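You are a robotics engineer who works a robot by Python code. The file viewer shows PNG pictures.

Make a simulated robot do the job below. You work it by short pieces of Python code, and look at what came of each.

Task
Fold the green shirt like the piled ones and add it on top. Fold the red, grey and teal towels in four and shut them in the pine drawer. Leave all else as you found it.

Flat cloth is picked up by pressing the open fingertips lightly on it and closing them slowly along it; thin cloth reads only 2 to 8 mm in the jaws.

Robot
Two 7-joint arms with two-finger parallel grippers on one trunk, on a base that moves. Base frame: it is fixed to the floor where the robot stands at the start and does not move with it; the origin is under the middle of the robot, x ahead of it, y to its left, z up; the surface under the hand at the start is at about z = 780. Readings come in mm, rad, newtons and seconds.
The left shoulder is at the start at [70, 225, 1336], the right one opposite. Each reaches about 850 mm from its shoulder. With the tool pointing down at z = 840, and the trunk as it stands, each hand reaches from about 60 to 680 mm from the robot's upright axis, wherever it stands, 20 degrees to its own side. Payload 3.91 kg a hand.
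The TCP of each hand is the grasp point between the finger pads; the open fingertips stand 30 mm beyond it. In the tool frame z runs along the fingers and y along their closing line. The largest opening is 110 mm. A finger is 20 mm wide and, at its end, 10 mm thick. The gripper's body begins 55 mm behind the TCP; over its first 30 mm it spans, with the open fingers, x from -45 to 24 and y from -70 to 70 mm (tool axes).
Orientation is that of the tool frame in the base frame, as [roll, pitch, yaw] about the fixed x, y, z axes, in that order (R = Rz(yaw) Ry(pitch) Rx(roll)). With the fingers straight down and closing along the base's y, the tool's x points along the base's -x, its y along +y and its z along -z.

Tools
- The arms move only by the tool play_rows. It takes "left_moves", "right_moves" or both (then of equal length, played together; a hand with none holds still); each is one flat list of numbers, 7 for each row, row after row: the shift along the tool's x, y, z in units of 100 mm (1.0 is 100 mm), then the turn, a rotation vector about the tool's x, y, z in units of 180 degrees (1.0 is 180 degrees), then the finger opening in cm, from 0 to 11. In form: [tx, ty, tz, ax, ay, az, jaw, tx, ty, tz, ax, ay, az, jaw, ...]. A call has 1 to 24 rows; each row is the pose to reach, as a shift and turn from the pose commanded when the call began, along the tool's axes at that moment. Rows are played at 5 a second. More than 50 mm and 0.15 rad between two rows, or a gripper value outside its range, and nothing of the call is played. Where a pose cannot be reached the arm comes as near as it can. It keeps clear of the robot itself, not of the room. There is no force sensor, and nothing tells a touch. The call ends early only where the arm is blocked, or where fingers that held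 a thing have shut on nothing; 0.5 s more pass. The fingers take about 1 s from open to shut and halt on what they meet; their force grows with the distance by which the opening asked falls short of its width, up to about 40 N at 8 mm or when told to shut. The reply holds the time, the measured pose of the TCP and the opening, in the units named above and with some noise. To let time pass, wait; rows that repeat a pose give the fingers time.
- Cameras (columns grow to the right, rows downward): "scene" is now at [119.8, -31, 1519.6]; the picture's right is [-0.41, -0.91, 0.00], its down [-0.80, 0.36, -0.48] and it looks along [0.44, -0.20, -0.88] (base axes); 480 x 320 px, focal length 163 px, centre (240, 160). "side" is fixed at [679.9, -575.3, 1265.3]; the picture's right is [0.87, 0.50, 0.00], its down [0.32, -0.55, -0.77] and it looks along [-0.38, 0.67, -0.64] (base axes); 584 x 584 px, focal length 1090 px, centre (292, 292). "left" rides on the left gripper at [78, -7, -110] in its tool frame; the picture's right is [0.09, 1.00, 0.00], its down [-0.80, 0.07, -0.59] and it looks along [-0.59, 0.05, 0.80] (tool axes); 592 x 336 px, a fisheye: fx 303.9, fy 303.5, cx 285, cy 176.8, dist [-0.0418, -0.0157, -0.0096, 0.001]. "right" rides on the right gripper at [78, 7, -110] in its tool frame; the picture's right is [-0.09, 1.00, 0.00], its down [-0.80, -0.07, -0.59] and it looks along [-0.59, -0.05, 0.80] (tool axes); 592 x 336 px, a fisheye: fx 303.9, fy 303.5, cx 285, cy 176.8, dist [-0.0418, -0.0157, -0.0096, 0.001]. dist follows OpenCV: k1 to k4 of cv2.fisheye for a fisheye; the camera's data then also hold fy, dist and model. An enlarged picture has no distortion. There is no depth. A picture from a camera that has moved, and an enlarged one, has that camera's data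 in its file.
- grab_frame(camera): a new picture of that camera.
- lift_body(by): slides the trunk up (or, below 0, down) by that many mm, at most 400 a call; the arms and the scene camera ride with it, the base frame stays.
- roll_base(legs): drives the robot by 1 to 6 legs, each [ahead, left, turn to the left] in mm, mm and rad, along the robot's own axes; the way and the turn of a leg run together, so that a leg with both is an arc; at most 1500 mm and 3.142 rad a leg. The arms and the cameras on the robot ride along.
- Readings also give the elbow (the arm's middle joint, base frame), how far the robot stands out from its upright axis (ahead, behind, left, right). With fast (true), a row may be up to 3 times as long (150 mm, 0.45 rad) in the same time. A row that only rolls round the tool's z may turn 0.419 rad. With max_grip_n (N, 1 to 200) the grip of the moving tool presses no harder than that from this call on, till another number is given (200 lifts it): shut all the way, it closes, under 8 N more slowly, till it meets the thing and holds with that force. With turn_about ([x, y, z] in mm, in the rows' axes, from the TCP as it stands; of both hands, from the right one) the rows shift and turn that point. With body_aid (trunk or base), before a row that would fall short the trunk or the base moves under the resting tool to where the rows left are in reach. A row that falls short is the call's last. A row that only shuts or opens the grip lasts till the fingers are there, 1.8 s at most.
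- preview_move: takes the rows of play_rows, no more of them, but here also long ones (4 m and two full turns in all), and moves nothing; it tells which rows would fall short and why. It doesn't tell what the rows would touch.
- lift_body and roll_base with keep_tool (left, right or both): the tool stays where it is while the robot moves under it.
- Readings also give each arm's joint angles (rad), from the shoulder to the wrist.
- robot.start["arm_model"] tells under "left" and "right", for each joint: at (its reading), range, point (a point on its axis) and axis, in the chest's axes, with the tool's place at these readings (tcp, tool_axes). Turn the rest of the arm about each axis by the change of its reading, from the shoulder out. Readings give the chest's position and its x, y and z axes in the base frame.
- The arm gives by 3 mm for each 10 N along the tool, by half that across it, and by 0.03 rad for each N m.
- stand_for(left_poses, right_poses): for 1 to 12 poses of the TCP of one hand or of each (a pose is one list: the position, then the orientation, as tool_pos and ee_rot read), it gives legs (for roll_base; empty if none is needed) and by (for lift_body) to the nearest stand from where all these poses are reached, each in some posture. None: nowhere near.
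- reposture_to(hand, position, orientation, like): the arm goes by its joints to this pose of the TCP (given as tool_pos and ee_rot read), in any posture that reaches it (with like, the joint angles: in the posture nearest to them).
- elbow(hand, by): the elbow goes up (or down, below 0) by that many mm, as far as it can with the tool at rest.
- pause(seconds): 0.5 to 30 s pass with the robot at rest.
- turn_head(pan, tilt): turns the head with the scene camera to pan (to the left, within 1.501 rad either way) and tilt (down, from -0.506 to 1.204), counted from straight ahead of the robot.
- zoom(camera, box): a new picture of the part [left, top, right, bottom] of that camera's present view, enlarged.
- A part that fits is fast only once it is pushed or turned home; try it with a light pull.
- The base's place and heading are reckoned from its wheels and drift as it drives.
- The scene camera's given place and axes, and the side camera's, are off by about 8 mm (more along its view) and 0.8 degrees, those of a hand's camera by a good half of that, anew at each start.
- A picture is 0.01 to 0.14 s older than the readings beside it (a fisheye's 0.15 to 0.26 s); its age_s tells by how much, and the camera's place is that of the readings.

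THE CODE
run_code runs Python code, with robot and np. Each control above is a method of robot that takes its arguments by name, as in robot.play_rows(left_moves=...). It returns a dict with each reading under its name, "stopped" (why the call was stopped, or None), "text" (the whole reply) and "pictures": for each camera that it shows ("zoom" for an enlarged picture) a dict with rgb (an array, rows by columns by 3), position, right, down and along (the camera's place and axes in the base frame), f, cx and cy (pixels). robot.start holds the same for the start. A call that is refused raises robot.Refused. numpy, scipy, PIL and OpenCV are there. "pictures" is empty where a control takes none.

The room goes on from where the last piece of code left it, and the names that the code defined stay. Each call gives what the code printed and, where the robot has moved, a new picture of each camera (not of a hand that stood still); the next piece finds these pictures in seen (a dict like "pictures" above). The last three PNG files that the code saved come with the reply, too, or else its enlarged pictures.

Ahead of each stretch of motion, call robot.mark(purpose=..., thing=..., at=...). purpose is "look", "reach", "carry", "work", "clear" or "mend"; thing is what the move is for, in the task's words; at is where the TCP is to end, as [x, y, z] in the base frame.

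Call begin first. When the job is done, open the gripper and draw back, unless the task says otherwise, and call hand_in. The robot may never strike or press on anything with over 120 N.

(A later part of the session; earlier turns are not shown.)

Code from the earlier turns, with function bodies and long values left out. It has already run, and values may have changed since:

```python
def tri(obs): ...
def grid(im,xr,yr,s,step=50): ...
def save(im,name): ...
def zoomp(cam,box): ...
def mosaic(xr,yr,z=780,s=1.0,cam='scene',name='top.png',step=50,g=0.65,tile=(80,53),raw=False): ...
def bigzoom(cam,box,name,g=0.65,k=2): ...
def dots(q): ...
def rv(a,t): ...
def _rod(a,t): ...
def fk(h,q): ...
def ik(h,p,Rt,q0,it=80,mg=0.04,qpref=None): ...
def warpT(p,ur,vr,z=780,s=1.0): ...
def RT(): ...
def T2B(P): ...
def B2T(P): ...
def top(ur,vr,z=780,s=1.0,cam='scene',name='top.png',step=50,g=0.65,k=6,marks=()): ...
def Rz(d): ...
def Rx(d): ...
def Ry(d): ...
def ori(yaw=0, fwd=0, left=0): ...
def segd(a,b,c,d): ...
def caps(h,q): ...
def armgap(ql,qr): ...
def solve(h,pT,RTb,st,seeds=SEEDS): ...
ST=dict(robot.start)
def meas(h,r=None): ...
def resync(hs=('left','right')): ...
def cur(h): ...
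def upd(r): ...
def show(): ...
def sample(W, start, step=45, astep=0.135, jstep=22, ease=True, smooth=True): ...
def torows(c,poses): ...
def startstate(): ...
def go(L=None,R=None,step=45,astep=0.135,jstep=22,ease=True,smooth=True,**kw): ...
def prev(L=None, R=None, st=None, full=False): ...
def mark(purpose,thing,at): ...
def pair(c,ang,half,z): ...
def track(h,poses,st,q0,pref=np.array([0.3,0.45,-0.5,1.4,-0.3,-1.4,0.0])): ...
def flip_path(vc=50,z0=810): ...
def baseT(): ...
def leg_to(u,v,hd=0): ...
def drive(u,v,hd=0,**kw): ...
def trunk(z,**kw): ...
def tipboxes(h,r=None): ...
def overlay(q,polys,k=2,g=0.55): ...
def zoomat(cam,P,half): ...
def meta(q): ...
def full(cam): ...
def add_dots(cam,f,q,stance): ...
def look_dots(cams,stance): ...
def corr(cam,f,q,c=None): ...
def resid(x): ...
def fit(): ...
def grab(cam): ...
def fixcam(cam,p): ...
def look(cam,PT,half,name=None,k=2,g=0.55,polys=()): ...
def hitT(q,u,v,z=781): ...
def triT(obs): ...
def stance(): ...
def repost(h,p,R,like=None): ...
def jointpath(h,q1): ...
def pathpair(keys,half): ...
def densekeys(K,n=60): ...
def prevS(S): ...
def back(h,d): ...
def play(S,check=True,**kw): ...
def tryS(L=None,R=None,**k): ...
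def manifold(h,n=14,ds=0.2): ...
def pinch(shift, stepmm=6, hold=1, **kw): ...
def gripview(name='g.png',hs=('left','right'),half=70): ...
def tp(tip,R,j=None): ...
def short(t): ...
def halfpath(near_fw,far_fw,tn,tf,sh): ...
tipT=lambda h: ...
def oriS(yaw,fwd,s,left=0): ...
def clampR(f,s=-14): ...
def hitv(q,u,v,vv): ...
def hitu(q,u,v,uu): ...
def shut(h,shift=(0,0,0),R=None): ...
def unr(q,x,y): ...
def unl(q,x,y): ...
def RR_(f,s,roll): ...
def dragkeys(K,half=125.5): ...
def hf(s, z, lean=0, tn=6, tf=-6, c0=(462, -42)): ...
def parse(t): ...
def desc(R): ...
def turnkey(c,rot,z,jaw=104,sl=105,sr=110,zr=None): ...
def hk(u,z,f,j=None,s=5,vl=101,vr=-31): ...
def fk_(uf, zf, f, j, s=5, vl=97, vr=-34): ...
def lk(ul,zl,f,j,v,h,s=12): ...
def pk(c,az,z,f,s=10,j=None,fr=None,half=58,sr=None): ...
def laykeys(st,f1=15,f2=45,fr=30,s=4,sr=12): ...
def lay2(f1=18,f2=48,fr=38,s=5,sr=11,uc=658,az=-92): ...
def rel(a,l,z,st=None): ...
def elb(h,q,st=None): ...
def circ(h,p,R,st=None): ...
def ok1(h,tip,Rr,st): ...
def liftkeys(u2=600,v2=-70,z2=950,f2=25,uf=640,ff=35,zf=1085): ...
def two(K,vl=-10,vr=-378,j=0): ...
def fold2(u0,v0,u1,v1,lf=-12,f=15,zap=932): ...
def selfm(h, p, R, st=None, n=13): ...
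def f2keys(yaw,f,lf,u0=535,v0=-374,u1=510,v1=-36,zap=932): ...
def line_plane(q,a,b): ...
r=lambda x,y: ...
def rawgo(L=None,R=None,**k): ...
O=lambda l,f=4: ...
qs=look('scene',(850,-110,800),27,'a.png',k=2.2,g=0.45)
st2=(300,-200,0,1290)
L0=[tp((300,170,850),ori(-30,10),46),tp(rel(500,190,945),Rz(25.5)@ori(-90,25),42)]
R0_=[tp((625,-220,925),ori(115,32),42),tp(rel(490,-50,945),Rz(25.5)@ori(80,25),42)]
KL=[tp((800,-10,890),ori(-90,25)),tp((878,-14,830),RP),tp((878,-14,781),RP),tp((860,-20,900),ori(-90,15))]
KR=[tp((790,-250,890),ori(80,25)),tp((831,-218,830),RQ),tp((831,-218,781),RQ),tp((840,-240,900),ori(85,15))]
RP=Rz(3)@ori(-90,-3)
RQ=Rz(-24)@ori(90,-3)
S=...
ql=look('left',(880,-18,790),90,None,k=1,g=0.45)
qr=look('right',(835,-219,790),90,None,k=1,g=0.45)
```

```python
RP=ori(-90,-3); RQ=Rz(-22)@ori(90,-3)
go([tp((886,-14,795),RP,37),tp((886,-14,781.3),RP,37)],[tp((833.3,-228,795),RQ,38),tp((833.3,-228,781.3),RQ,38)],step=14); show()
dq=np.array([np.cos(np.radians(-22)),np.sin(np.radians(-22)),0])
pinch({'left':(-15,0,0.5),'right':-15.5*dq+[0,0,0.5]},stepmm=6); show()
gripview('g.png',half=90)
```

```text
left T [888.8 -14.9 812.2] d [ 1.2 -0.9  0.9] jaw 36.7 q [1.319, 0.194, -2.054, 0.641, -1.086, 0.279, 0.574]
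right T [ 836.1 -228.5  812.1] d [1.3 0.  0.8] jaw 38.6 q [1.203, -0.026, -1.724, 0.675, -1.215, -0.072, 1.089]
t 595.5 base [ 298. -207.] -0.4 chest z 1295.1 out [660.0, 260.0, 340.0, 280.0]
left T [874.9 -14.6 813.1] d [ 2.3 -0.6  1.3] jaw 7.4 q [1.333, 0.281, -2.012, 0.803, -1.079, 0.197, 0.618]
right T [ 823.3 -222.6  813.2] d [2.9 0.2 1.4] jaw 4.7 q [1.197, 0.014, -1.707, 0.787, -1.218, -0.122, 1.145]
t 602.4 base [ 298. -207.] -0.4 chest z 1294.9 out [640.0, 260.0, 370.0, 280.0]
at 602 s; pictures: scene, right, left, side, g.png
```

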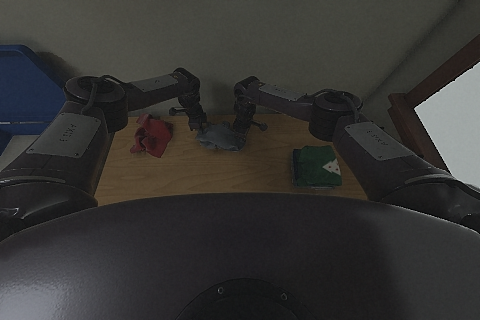

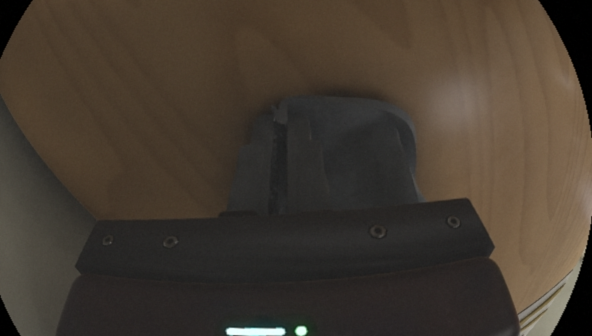

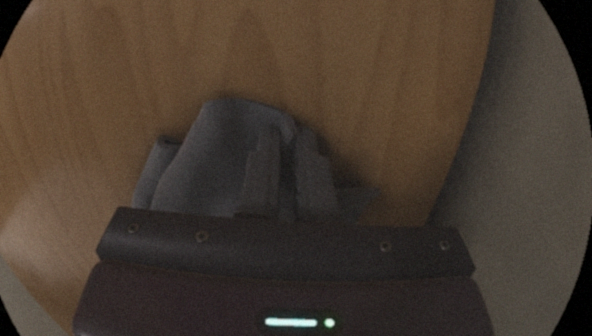

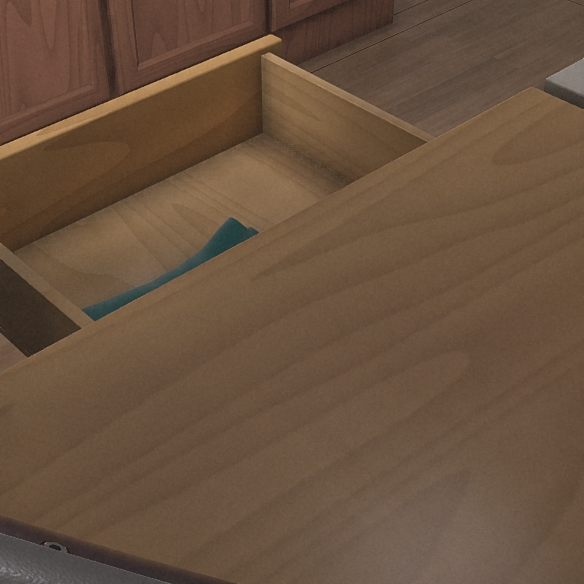

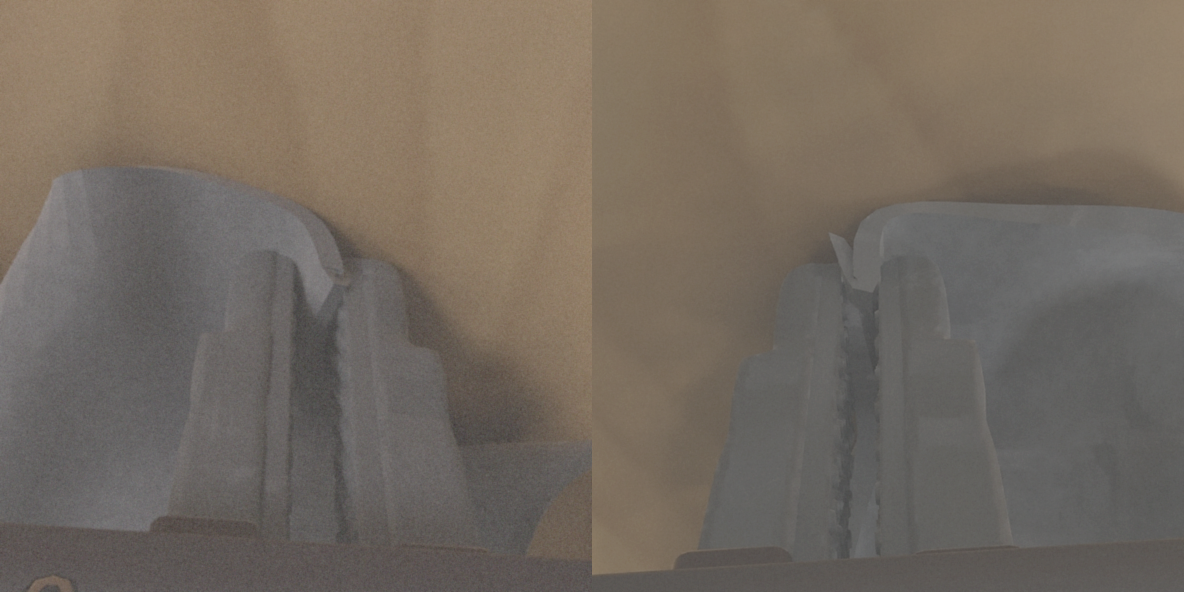

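```python
L=[tp((868,-14,812),ori(-90,0),0),tp((850,-22,900),ori(-90,10),0),tp((825,-45,1035),ori(-90,22),0)]
R=[tp((820,-224,812),Rz(-18)@ori(90,0),0),tp((825,-244,900),Rz(-6)@ori(90,10),0),tp((825,-272,1035),ori(90,22),0)]
S=tryS(L,R,step=30)
mark('work','grey towel',(814,-158,1208))
play(S); show()
qs=look('scene',(825,-150,920),70,'a.png',k=2,g=0.45)
gripview('g.png',half=168)
```

```text
10 every row is in reach
left T [ 813.1  -44.8 1062.2] d [-0.6  0.2 -0.6] jaw 7.0 q [1.841, 0.764, -1.834, 1.948, -1.283, -0.202, 1.169]
right T [ 813.3 -271.3 1062. ] d [-0.5  0.7 -0.8] jaw 4.7 q [1.894, 0.419, -1.892, 1.824, -1.244, -0.138, 1.388]
t 605.5 base [ 298. -207.] -0.4 chest z 1294.5 out [550.0, 260.0, 490.0, 400.0]
at 606 s; pictures: scene, right, left, side, a.png, g.png
```

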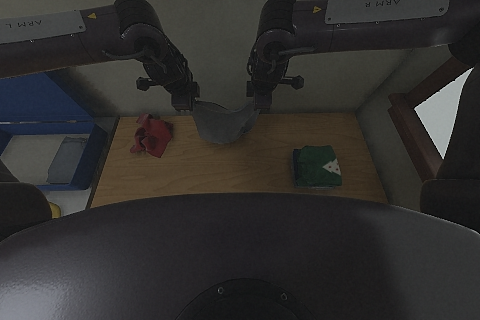

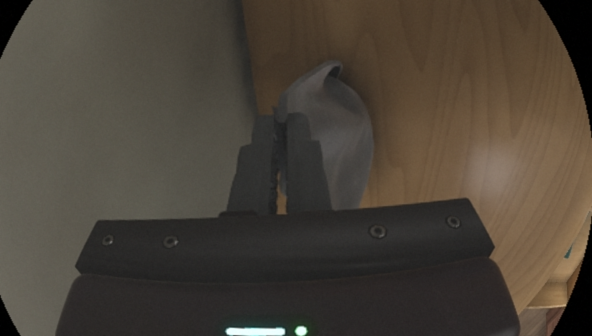

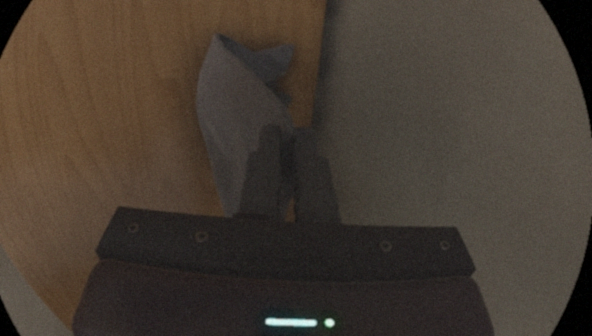

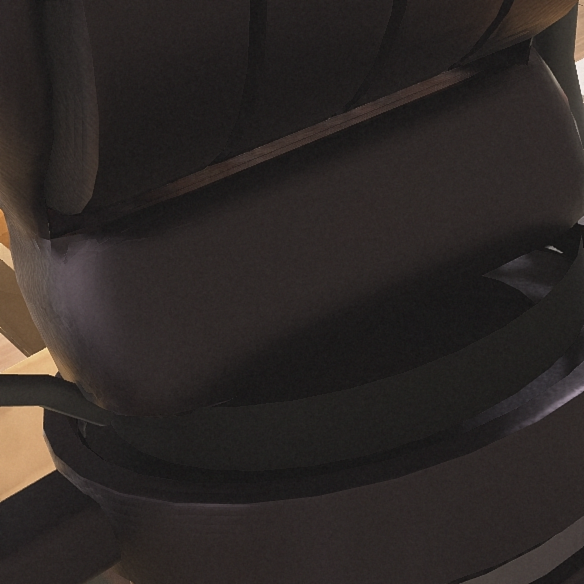

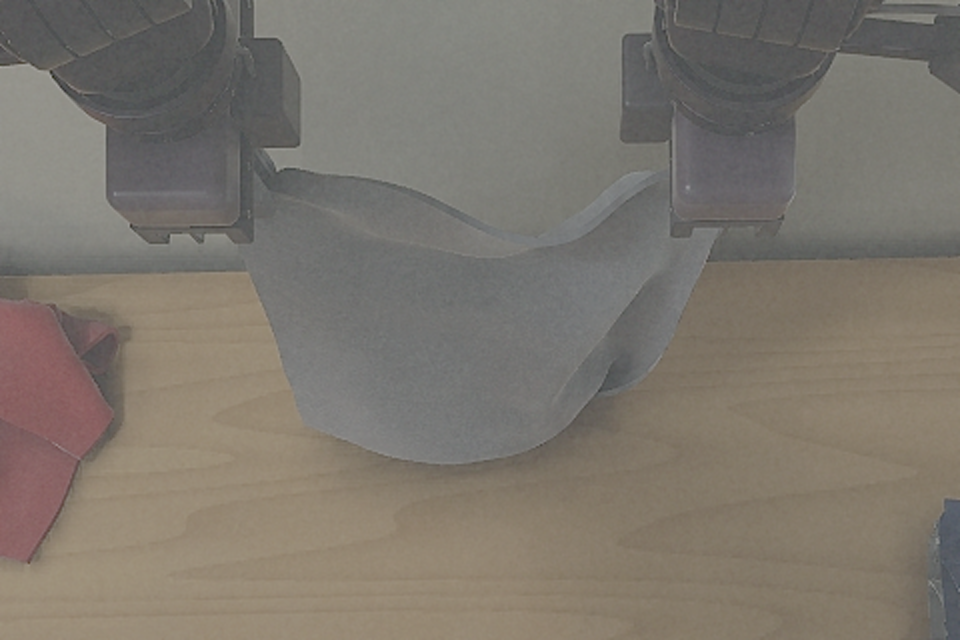

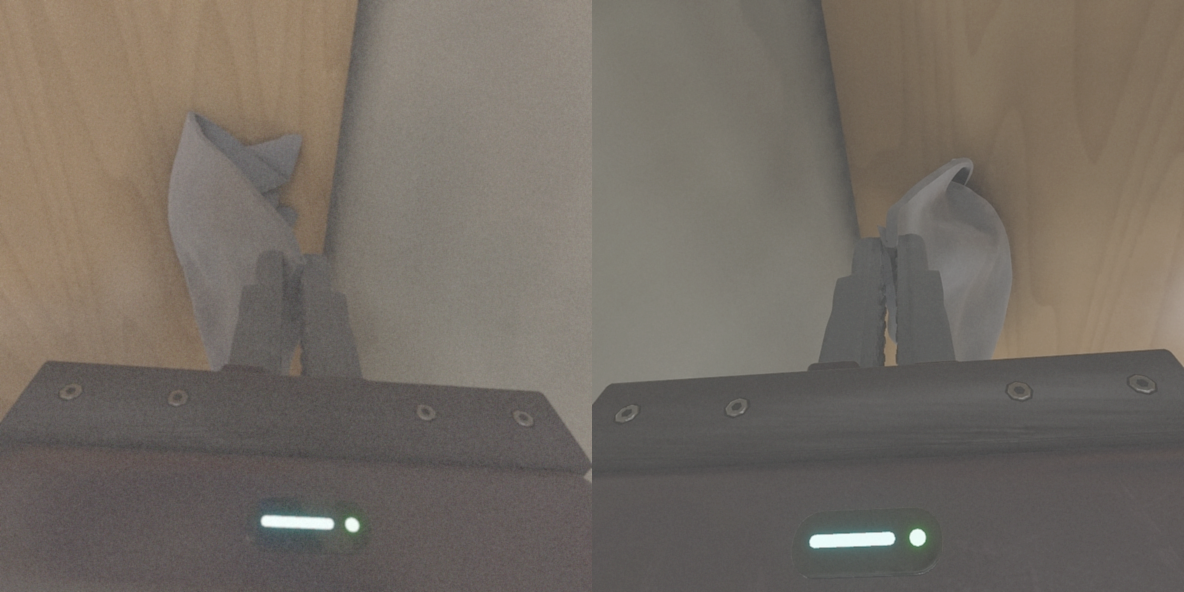

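```python
go([tp((830,-45,1062),ori(-90,26),0)],[tp((830,-291,1062),ori(90,26),0)],step=20)
trunk(1440); show(); print(tipT('left'),tipT('right'))
qs=look('scene',(825,-168,1000),70,'a.png',k=2,g=0.45)
ql=look('left',tipT('left')-[0,0,150],168,k=1,g=0.5); qr=look('right',tipT('right')-[0,0,150],168,k=1,g=0.5)
save(np.hstack([ql['im'],qr['im']]),'g.png')
```

```text
left T [ 816.6  -45.4 1232.1] d [0. 0. 0.] jaw 7.0 q [1.937, 0.771, -1.88, 2.002, -1.262, -0.211, 1.216]
right T [ 817.3 -290.4 1231.6] d [0. 0. 0.] jaw 4.7 q [1.948, 0.496, -1.887, 1.901, -1.25, -0.173, 1.374]
t 609.3 base [ 298. -207.] -0.4 chest z 1439.5 out [550.0, 260.0, 490.0, 420.0]
[ 829.58  -45.39 1205.07] [ 830.34 -290.36 1204.57]
at 611 s; pictures: scene, right, left, side, a.png, g.png
```

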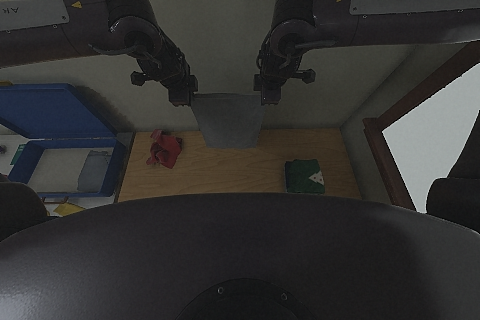

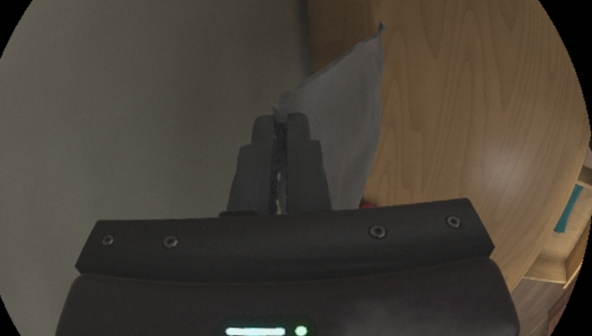

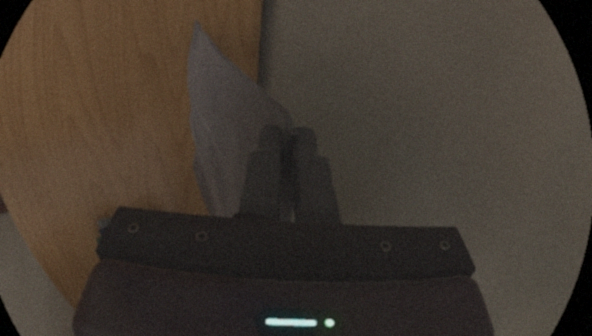

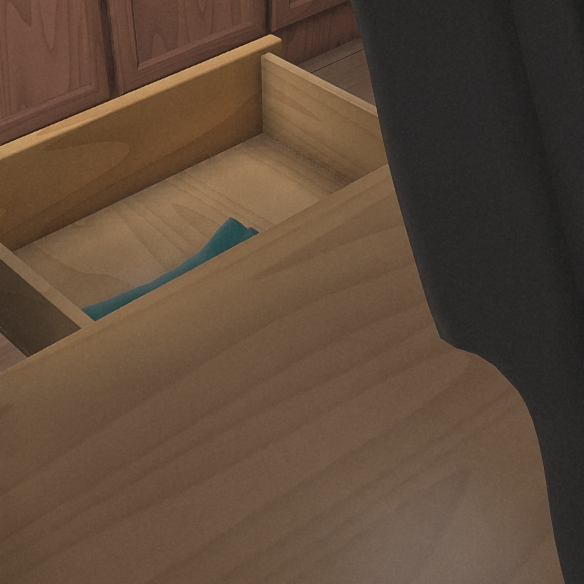

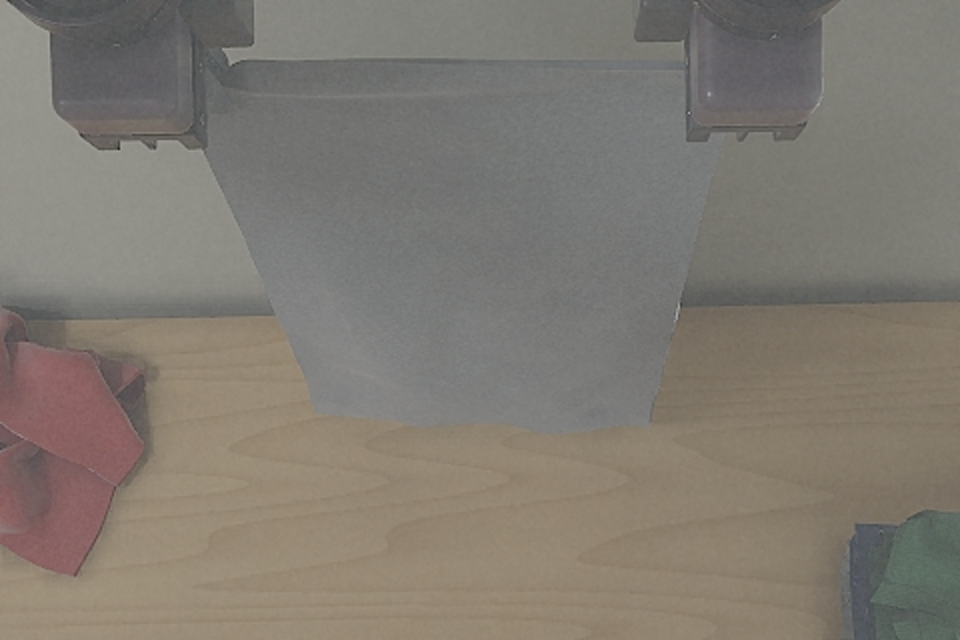

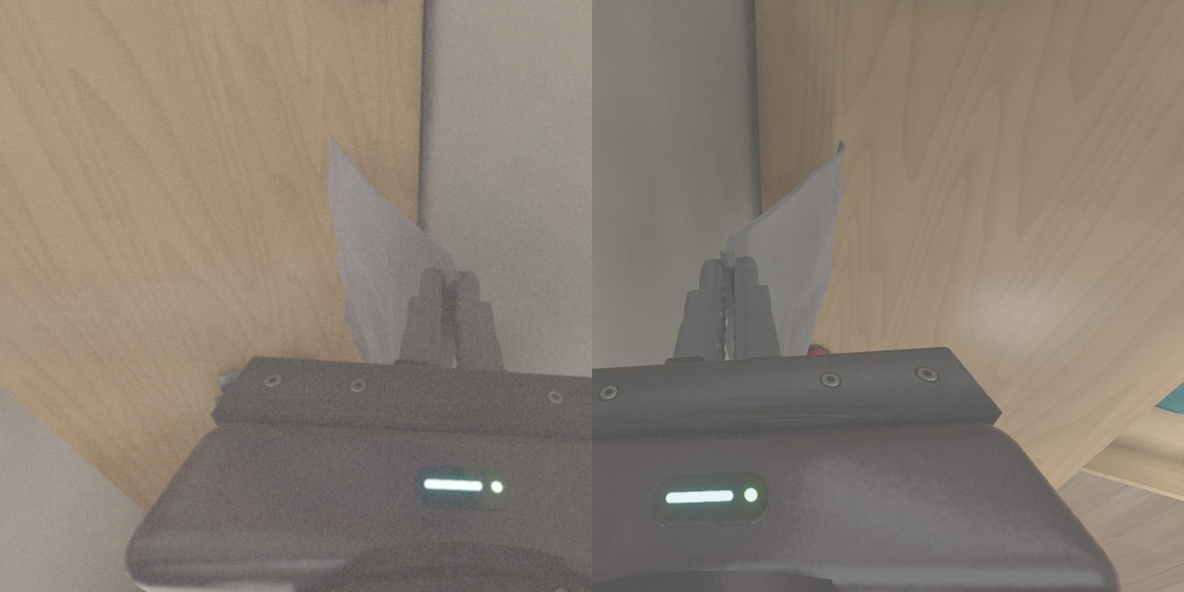

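```python
print('BL',triT([(qs,315,414),(ql,331,137)]),'BR',triT([(qs,650,424),(qr,843-592,143)]))
print([hitu(qs,315,414,u).round(0) for u in (825,835,845)],[hitu(qs,650,424,u).round(0) for u in (825,835,845)])
def sides(K,vl,vr,j=0): return [tp((u,vl,z),ori(-90,f),j) for u,z,f in K],[tp((u,vr,z),ori(90,f),j) for u,z,f in K]
for bu in (-40,0,40):
    st=(bu,-205,0,1440)
    K=[(bu+532,1205,26),(430,1180,15),(440,1150,15),(540,1060,25),(660,965,35),(560,880,35),(480,802,35),(430,810,35)]
    print(bu,short(prev(*sides(K,-45,-290),st=st)))
```

```text
BL (array([835.1, -24.9, 846.7]), array([6.8, 6.8])) BR (array([ 842.4, -296. ,  821. ]), array([0.3, 0.3]))
[array([825., -36., 874.]), array([835., -32., 856.]), array([845., -28., 838.])] [array([ 825., -293.,  853.]), array([ 835., -295.,  834.]), array([ 845., -297.,  816.])]
-40 OK
0 OK
40 OK
at 613 s; pictures: scene, side
```

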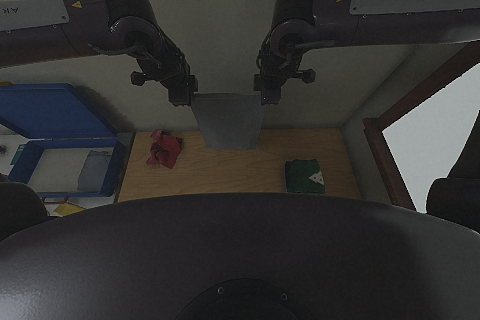

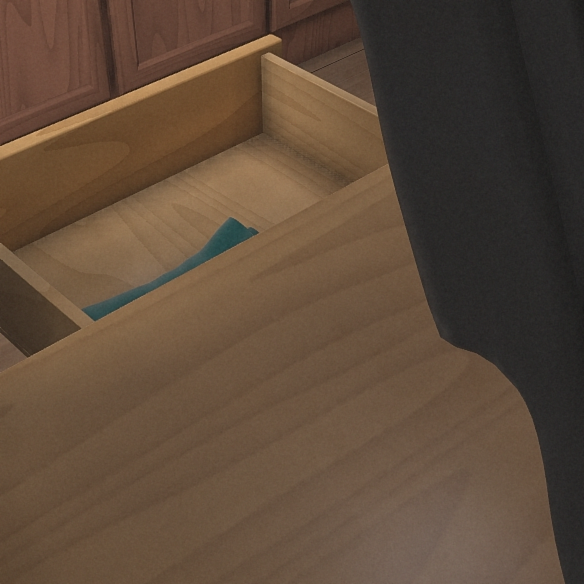

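```python
mark('carry','grey towel',(520,-165,1230))
drive(0,-205,0); show()
vl,vr=-43,-288
K=[(440,1203,18),(378,1190,12),(384,1160,12),(440,1108,18),(540,1022,27),(645,935,34)]
L,R=sides(K,vl,vr)
L=[tp(p+30*Rr[:,2]-[0,0,dz],Rr,j) for (p,Rr,j),dz in zip(L,(4,10,12,12,12,12))]
S=tryS(L,R,step=32)
mark('work','grey towel',(628,-165,955))
play(S); show()
c=top((340,740),(-380,40),z=784,s=2.1,cam='scene',name='c.png',step=20,g=0.45)
gripview('g.png',half=168)
```

```text
left T [ 511.2  -38.2 1233.9] d [0. 0. 0.] jaw 7.0 q [1.939, 0.773, -1.878, 2.002, -1.262, -0.209, 1.216]
right T [ 513.9 -283.3 1233.9] d [0. 0. 0.] jaw 4.7 q [1.951, 0.497, -1.885, 1.902, -1.251, -0.173, 1.374]
t 615.5 base [  -9. -203.] -0.2 chest z 1439.5 out [550.0, 260.0, 490.0, 420.0]
18 every row is in reach
left T [630.5 -42.  947. ] d [ 2.3  1.  -0.9] jaw 6.6 q [1.333, 0.394, -2.166, 1.171, -0.449, -0.407, 0.782]
right T [ 630.4 -287.2  958.9] d [ 2.2  0.8 -1. ] jaw 4.7 q [1.346, 0.222, -2.149, 1.112, -0.559, -0.429, 0.911]
t 620.7 base [  -9. -203.] -0.2 chest z 1439.1 out [670.0, 260.0, 410.0, 360.0]
at 621 s; pictures: scene, right, left, side, c.png, g.png
```

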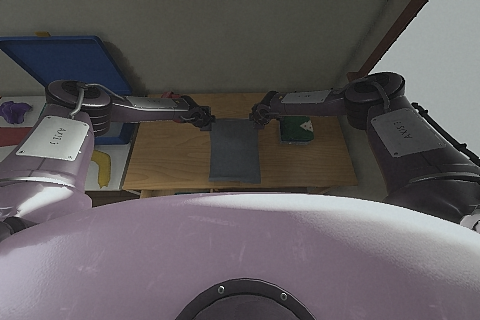

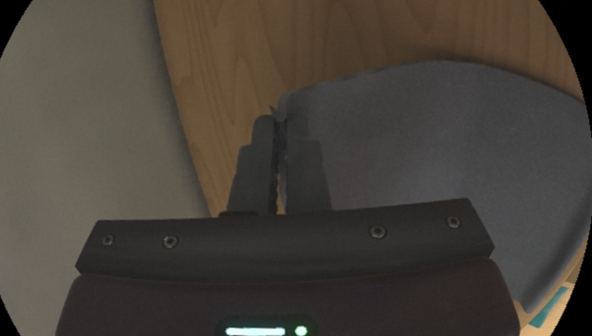

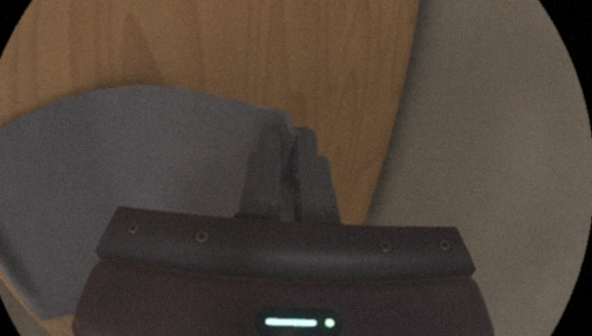

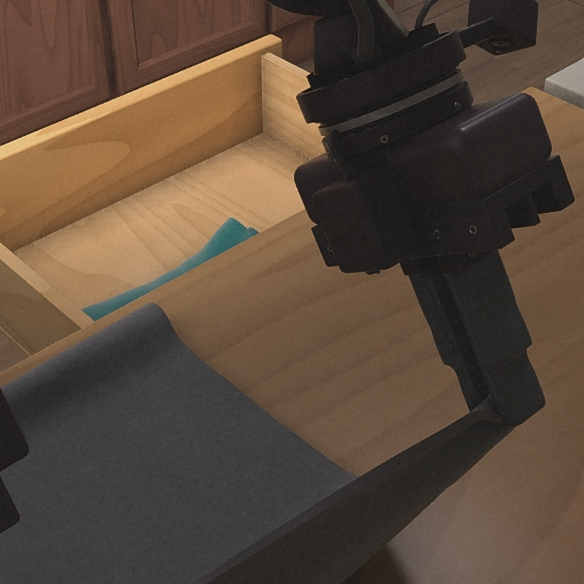

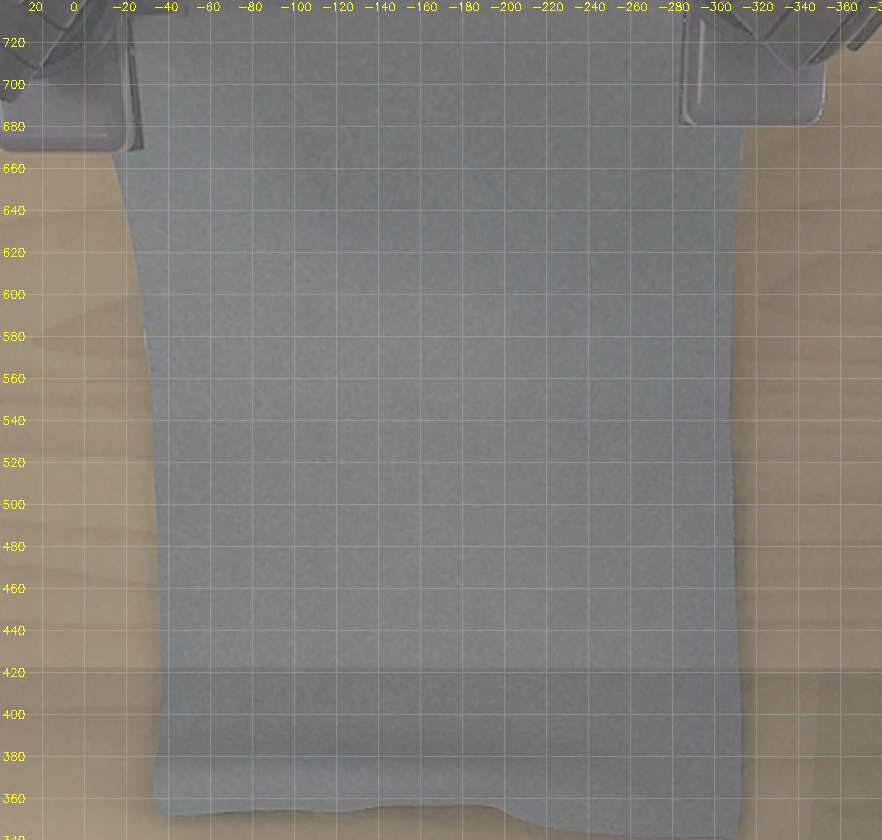

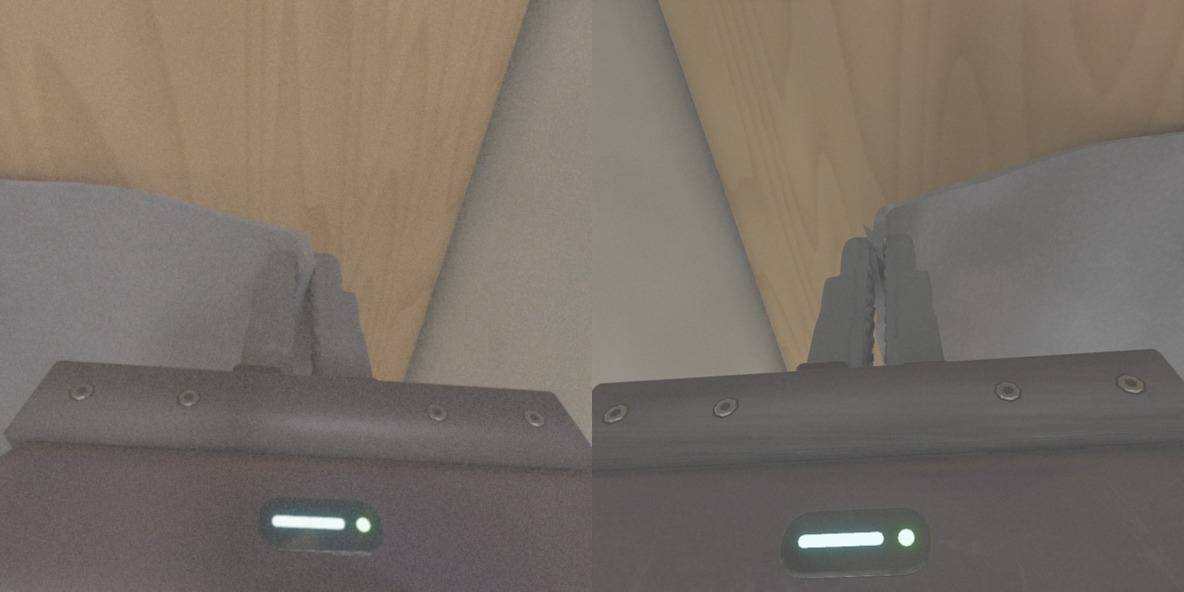

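```python
qs2=look('side',(370,-35,785),60,'a.png',k=1.3,g=0.45)
qr=look('right',(360,-310,785),50,'b.png',k=1.3,g=0.45)
qs=look('scene',(360,-170,785),40,'c.png',k=2,g=0.45)
```

```text
at 621 s; pictures: a.png, b.png, c.png
```

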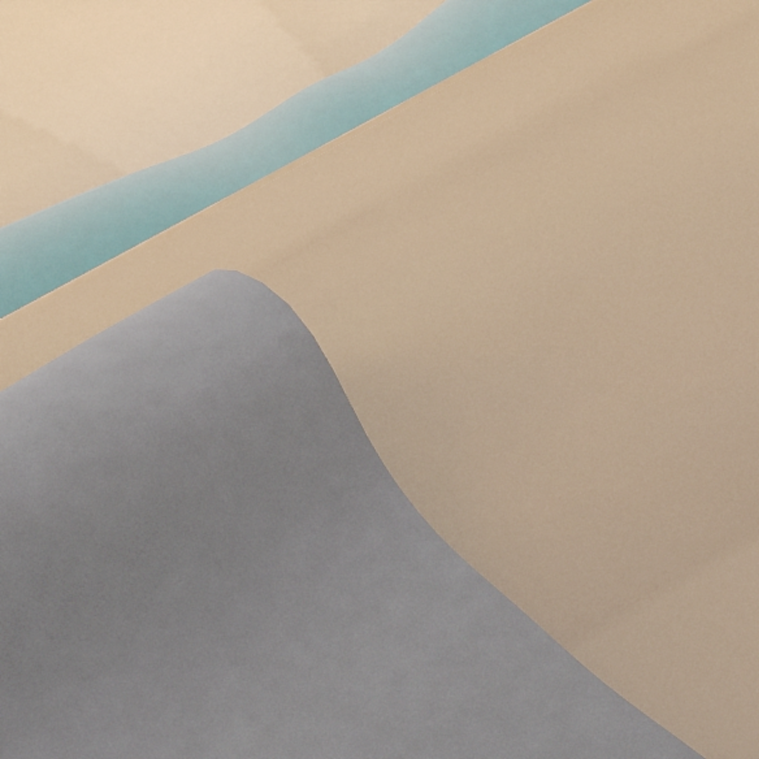

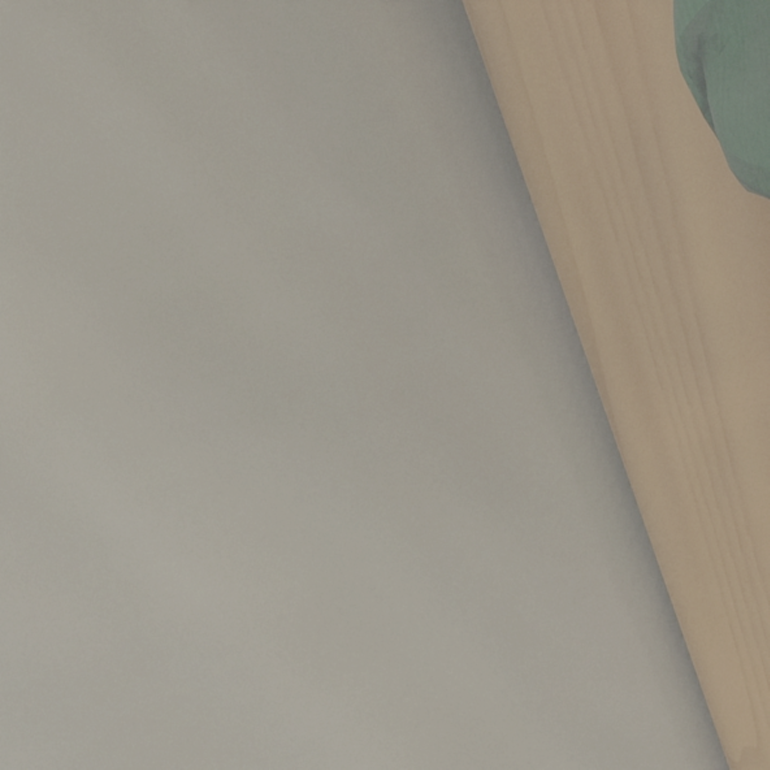

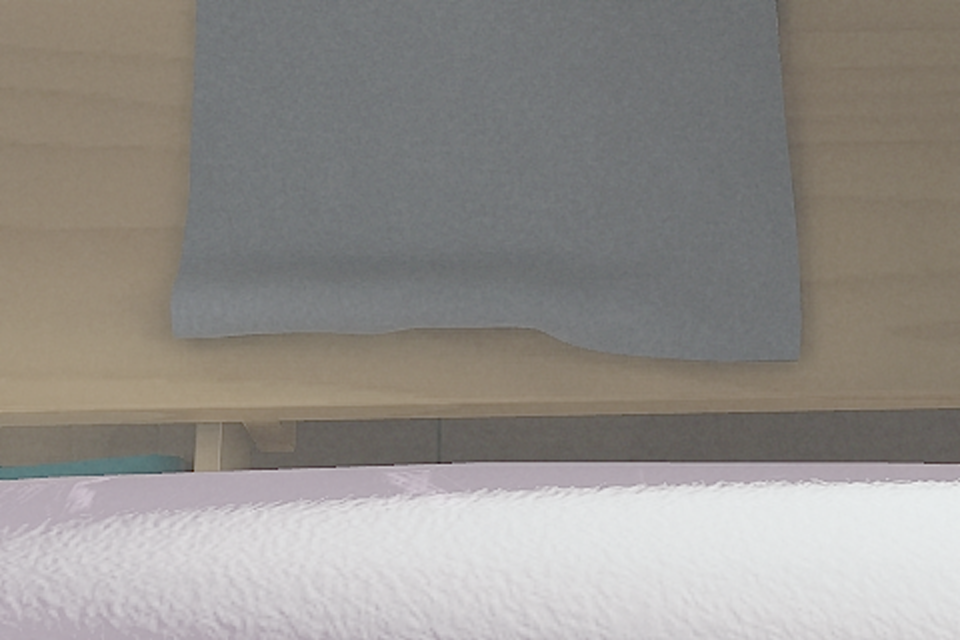

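```python
drive(56,-203,0); show(); print(tipT('left'),tipT('right'))
c=top((340,740),(-380,40),z=784,s=2.1,cam='scene',name='c.png',step=20,g=0.45)
qs2=look('side',(420,-35,785),90,'a.png',k=1.3,g=0.45)
```

```text
left T [694.2 -39.9 946.2] d [0. 0. 0.] jaw 6.6 q [1.335, 0.394, -2.166, 1.173, -0.449, -0.408, 0.782]
right T [ 695.2 -285.1  957.9] d [0. 0. 0.] jaw 4.7 q [1.346, 0.223, -2.149, 1.112, -0.557, -0.429, 0.911]
t 622.7 base [  53. -200.] 0.2 chest z 1439.1 out [670.0, 260.0, 410.0, 360.0]
[710.97 -39.67 921.33] [ 711.96 -285.02  933.  ]
at 624 s; pictures: scene, right, left, side, c.png, a.png
```

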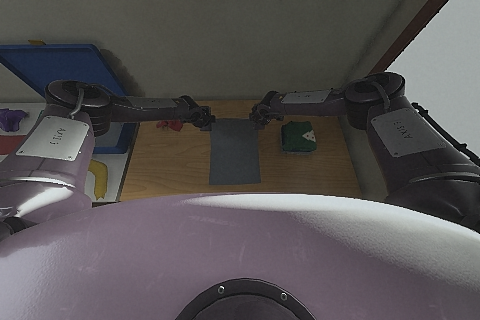

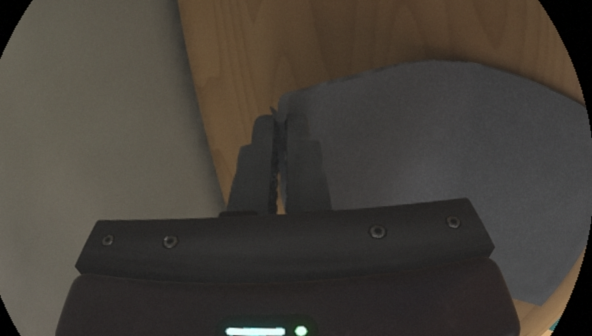

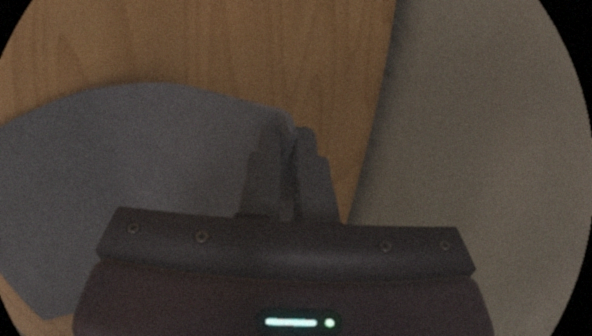

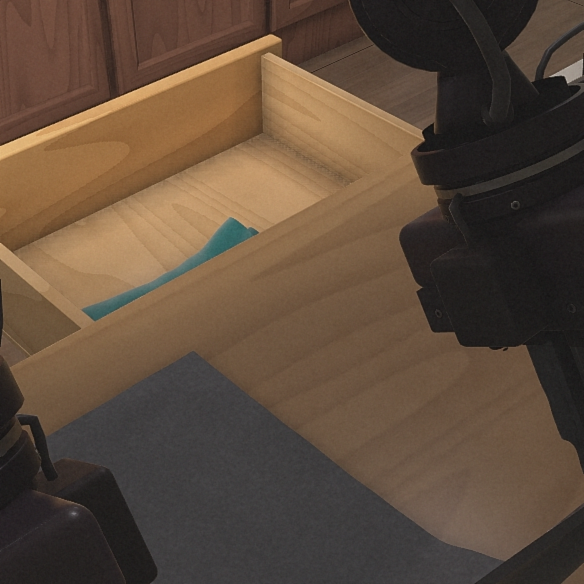

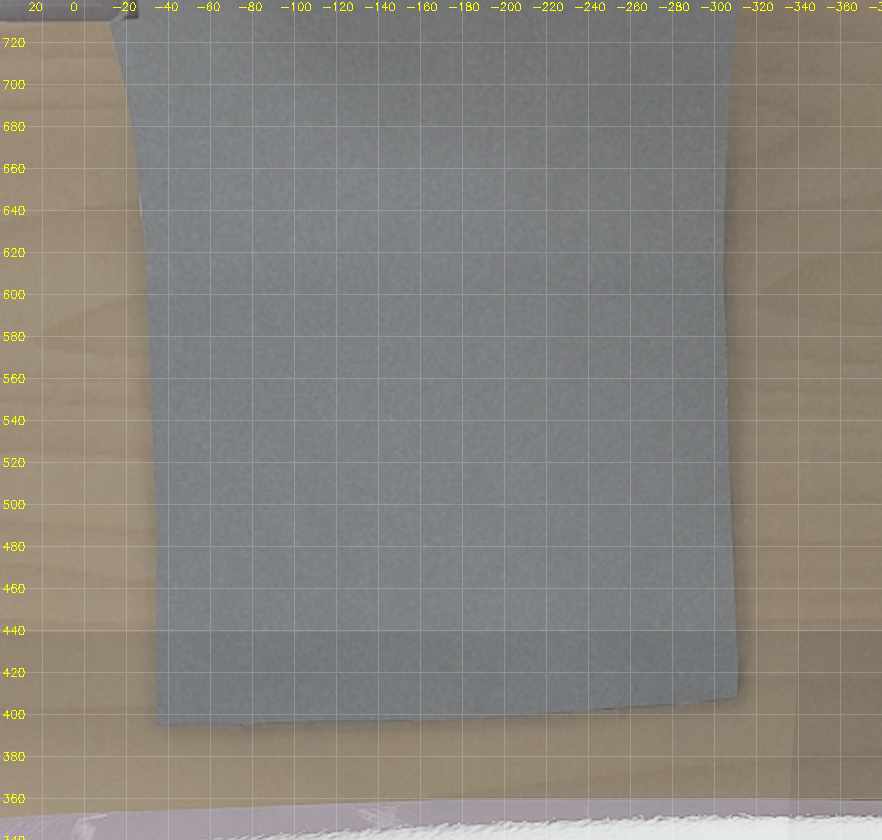

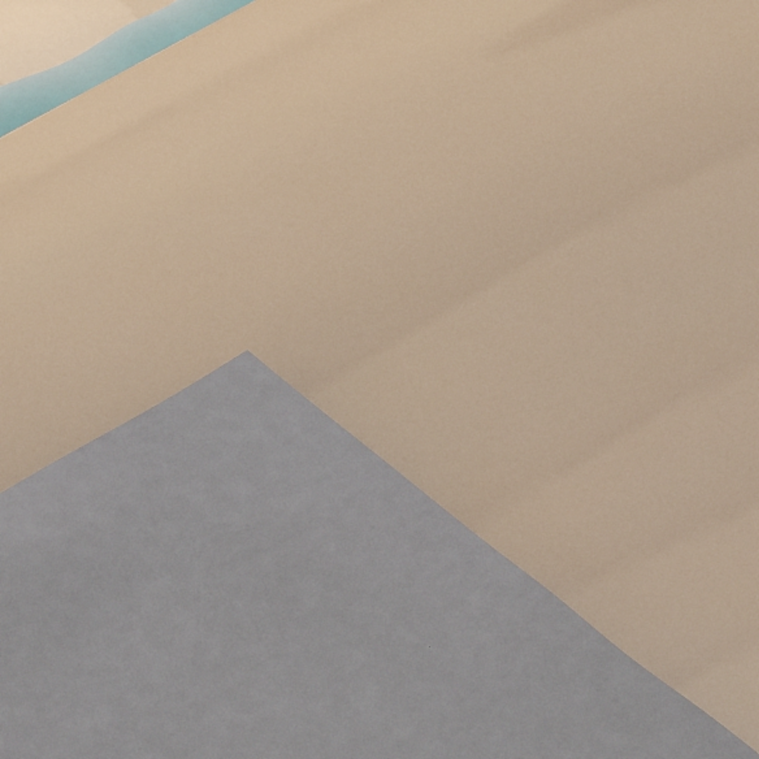

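```python
KL=[(645,-41,912),(565,-43,858),(490,-45,817),(450,-46,805),(424,-47,802)]
KR=[(655,-285,918),(578,-287,860),(504,-289,818),(464,-290,805),(438,-291,802)]
S=tryS([tp(p,ori(-90,35),0) for p in KL],[tp(p,ori(90,35),0) for p in KR],step=22)
mark('work','grey towel',(414,-169,827))
play(S); show()
c=top((340,700),(-380,40),z=788,s=2.1,cam='scene',name='c.png',step=20,g=0.45)
gripview('g.png',half=130)
```

```text
16 every row is in reach
left T [404.6 -46.7 827.1] d [-2.1  0.3  0.5] jaw 6.6 q [0.806, 0.618, -2.241, 1.588, 0.358, -0.946, 0.246]
right T [ 419.3 -291.4  827.8] d [-1.5 -0.4  1.2] jaw 4.7 q [0.956, 0.358, -2.349, 1.522, -0.009, -1.033, 0.73]
t 627.3 base [  53. -199.] 0.3 chest z 1438.2 out [390.0, 260.0, 470.0, 400.0]
at 627 s; pictures: scene, right, left, side, c.png, g.png
```

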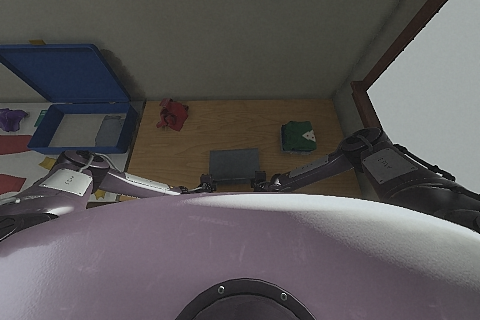

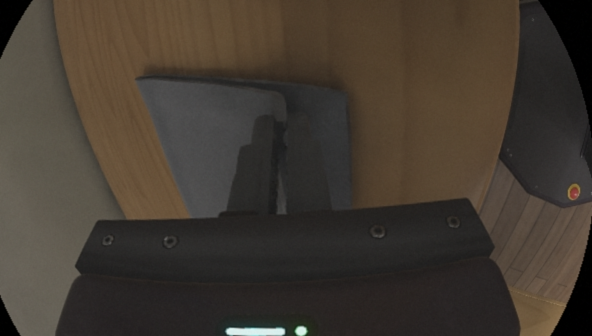

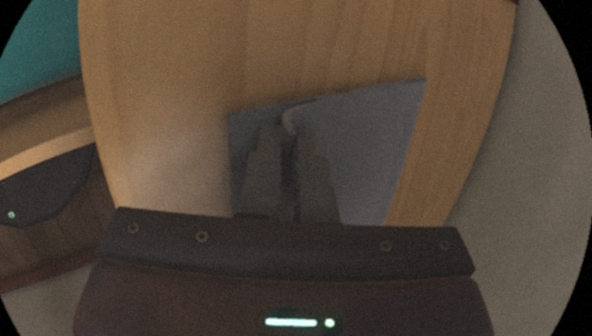

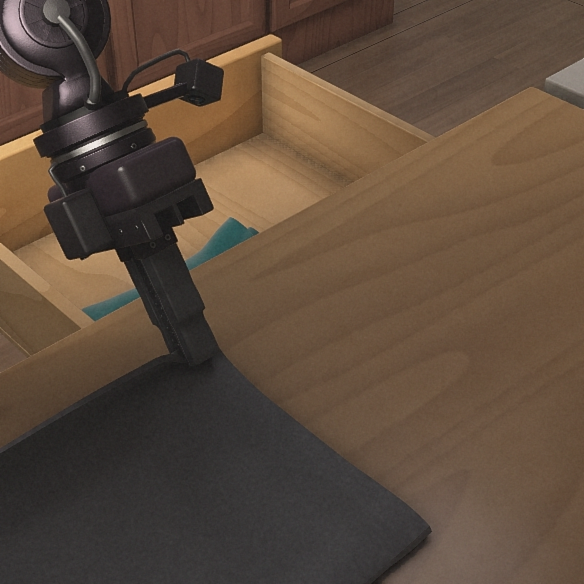

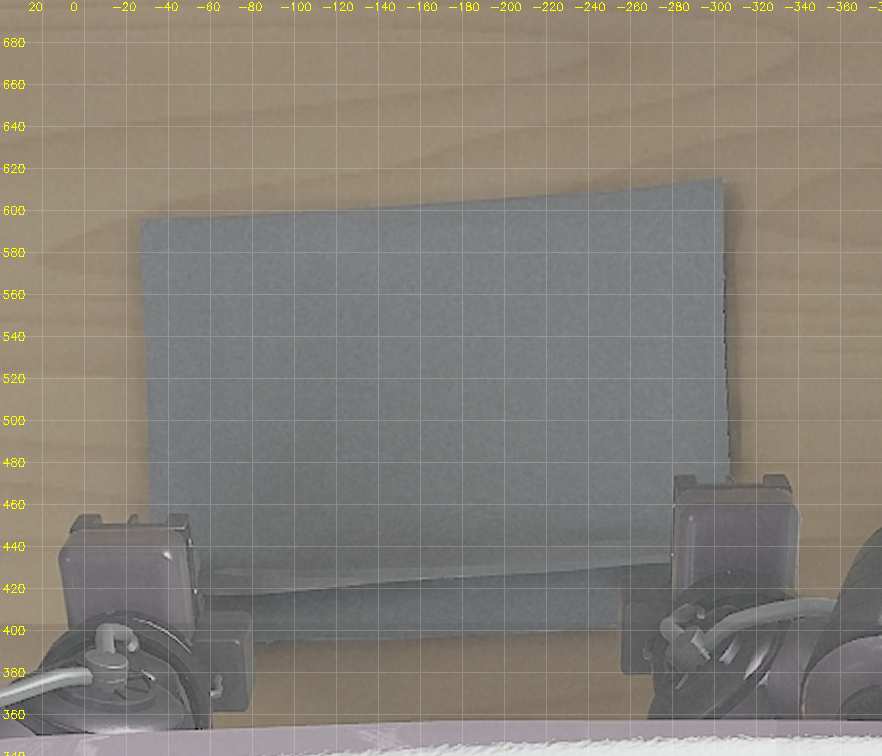

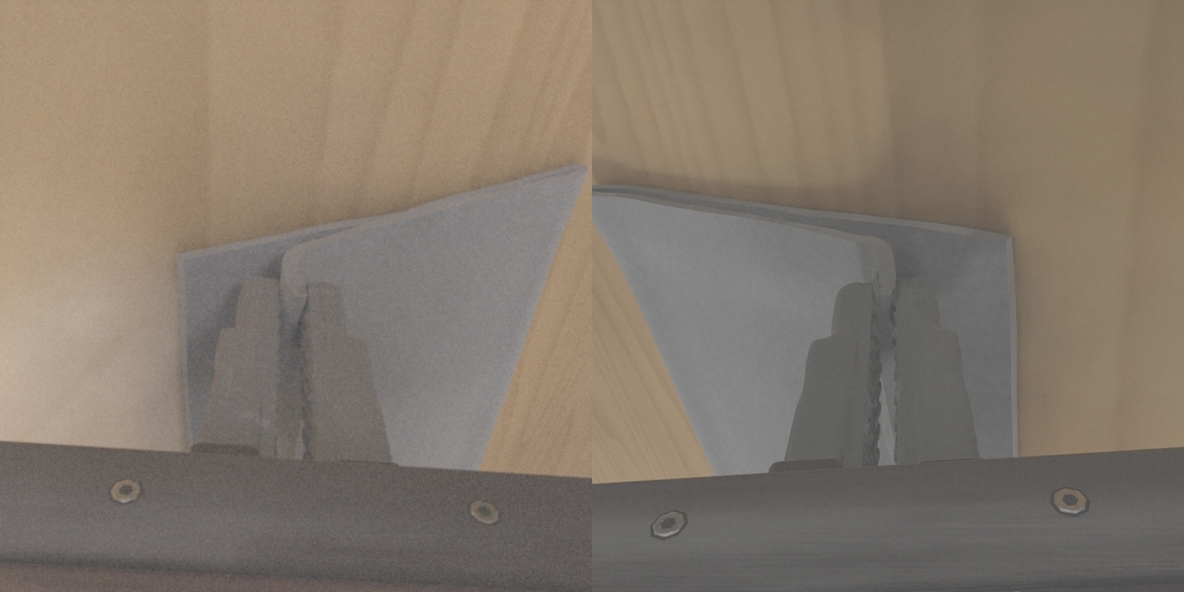

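```python
mark('clear','grey towel',(375,-169,875))
go([tp((424,-47,805),ori(-90,35),36)],[tp((436,-291,805),ori(90,35),36)],jstep=45)
S=tryS([tp((405,-47,807),ori(-90,32),36),tp((384,-47,812),ori(-90,27),36),tp((385,-47,850),ori(-90,20),38)],[tp((417,-291,807),ori(90,32),36),tp((396,-291,812),ori(90,27),36),tp((397,-291,850),ori(90,20),38)],step=15); play(S); show()
c=top((340,700),(-380,40),z=788,s=2.1,cam='scene',name='c.png',step=20,g=0.45)
gripview('g.png',half=130)
```

```text
7 every row is in reach
left T [373.3 -47.3 878.7] d [-1.5 -0.3  0.5] jaw 38.6 q [0.757, 0.834, -1.874, 1.864, -0.293, -0.951, 0.445]
right T [ 384.9 -291.5  878.7] d [-1.8 -0.5  0.5] jaw 38.6 q [0.88, 0.579, -1.946, 1.766, -0.559, -0.979, 0.805]
t 630.8 base [  53. -199.] 0.3 chest z 1438.2 out [370.0, 260.0, 510.0, 450.0]
at 631 s; pictures: scene, right, left, side, c.png, g.png
```

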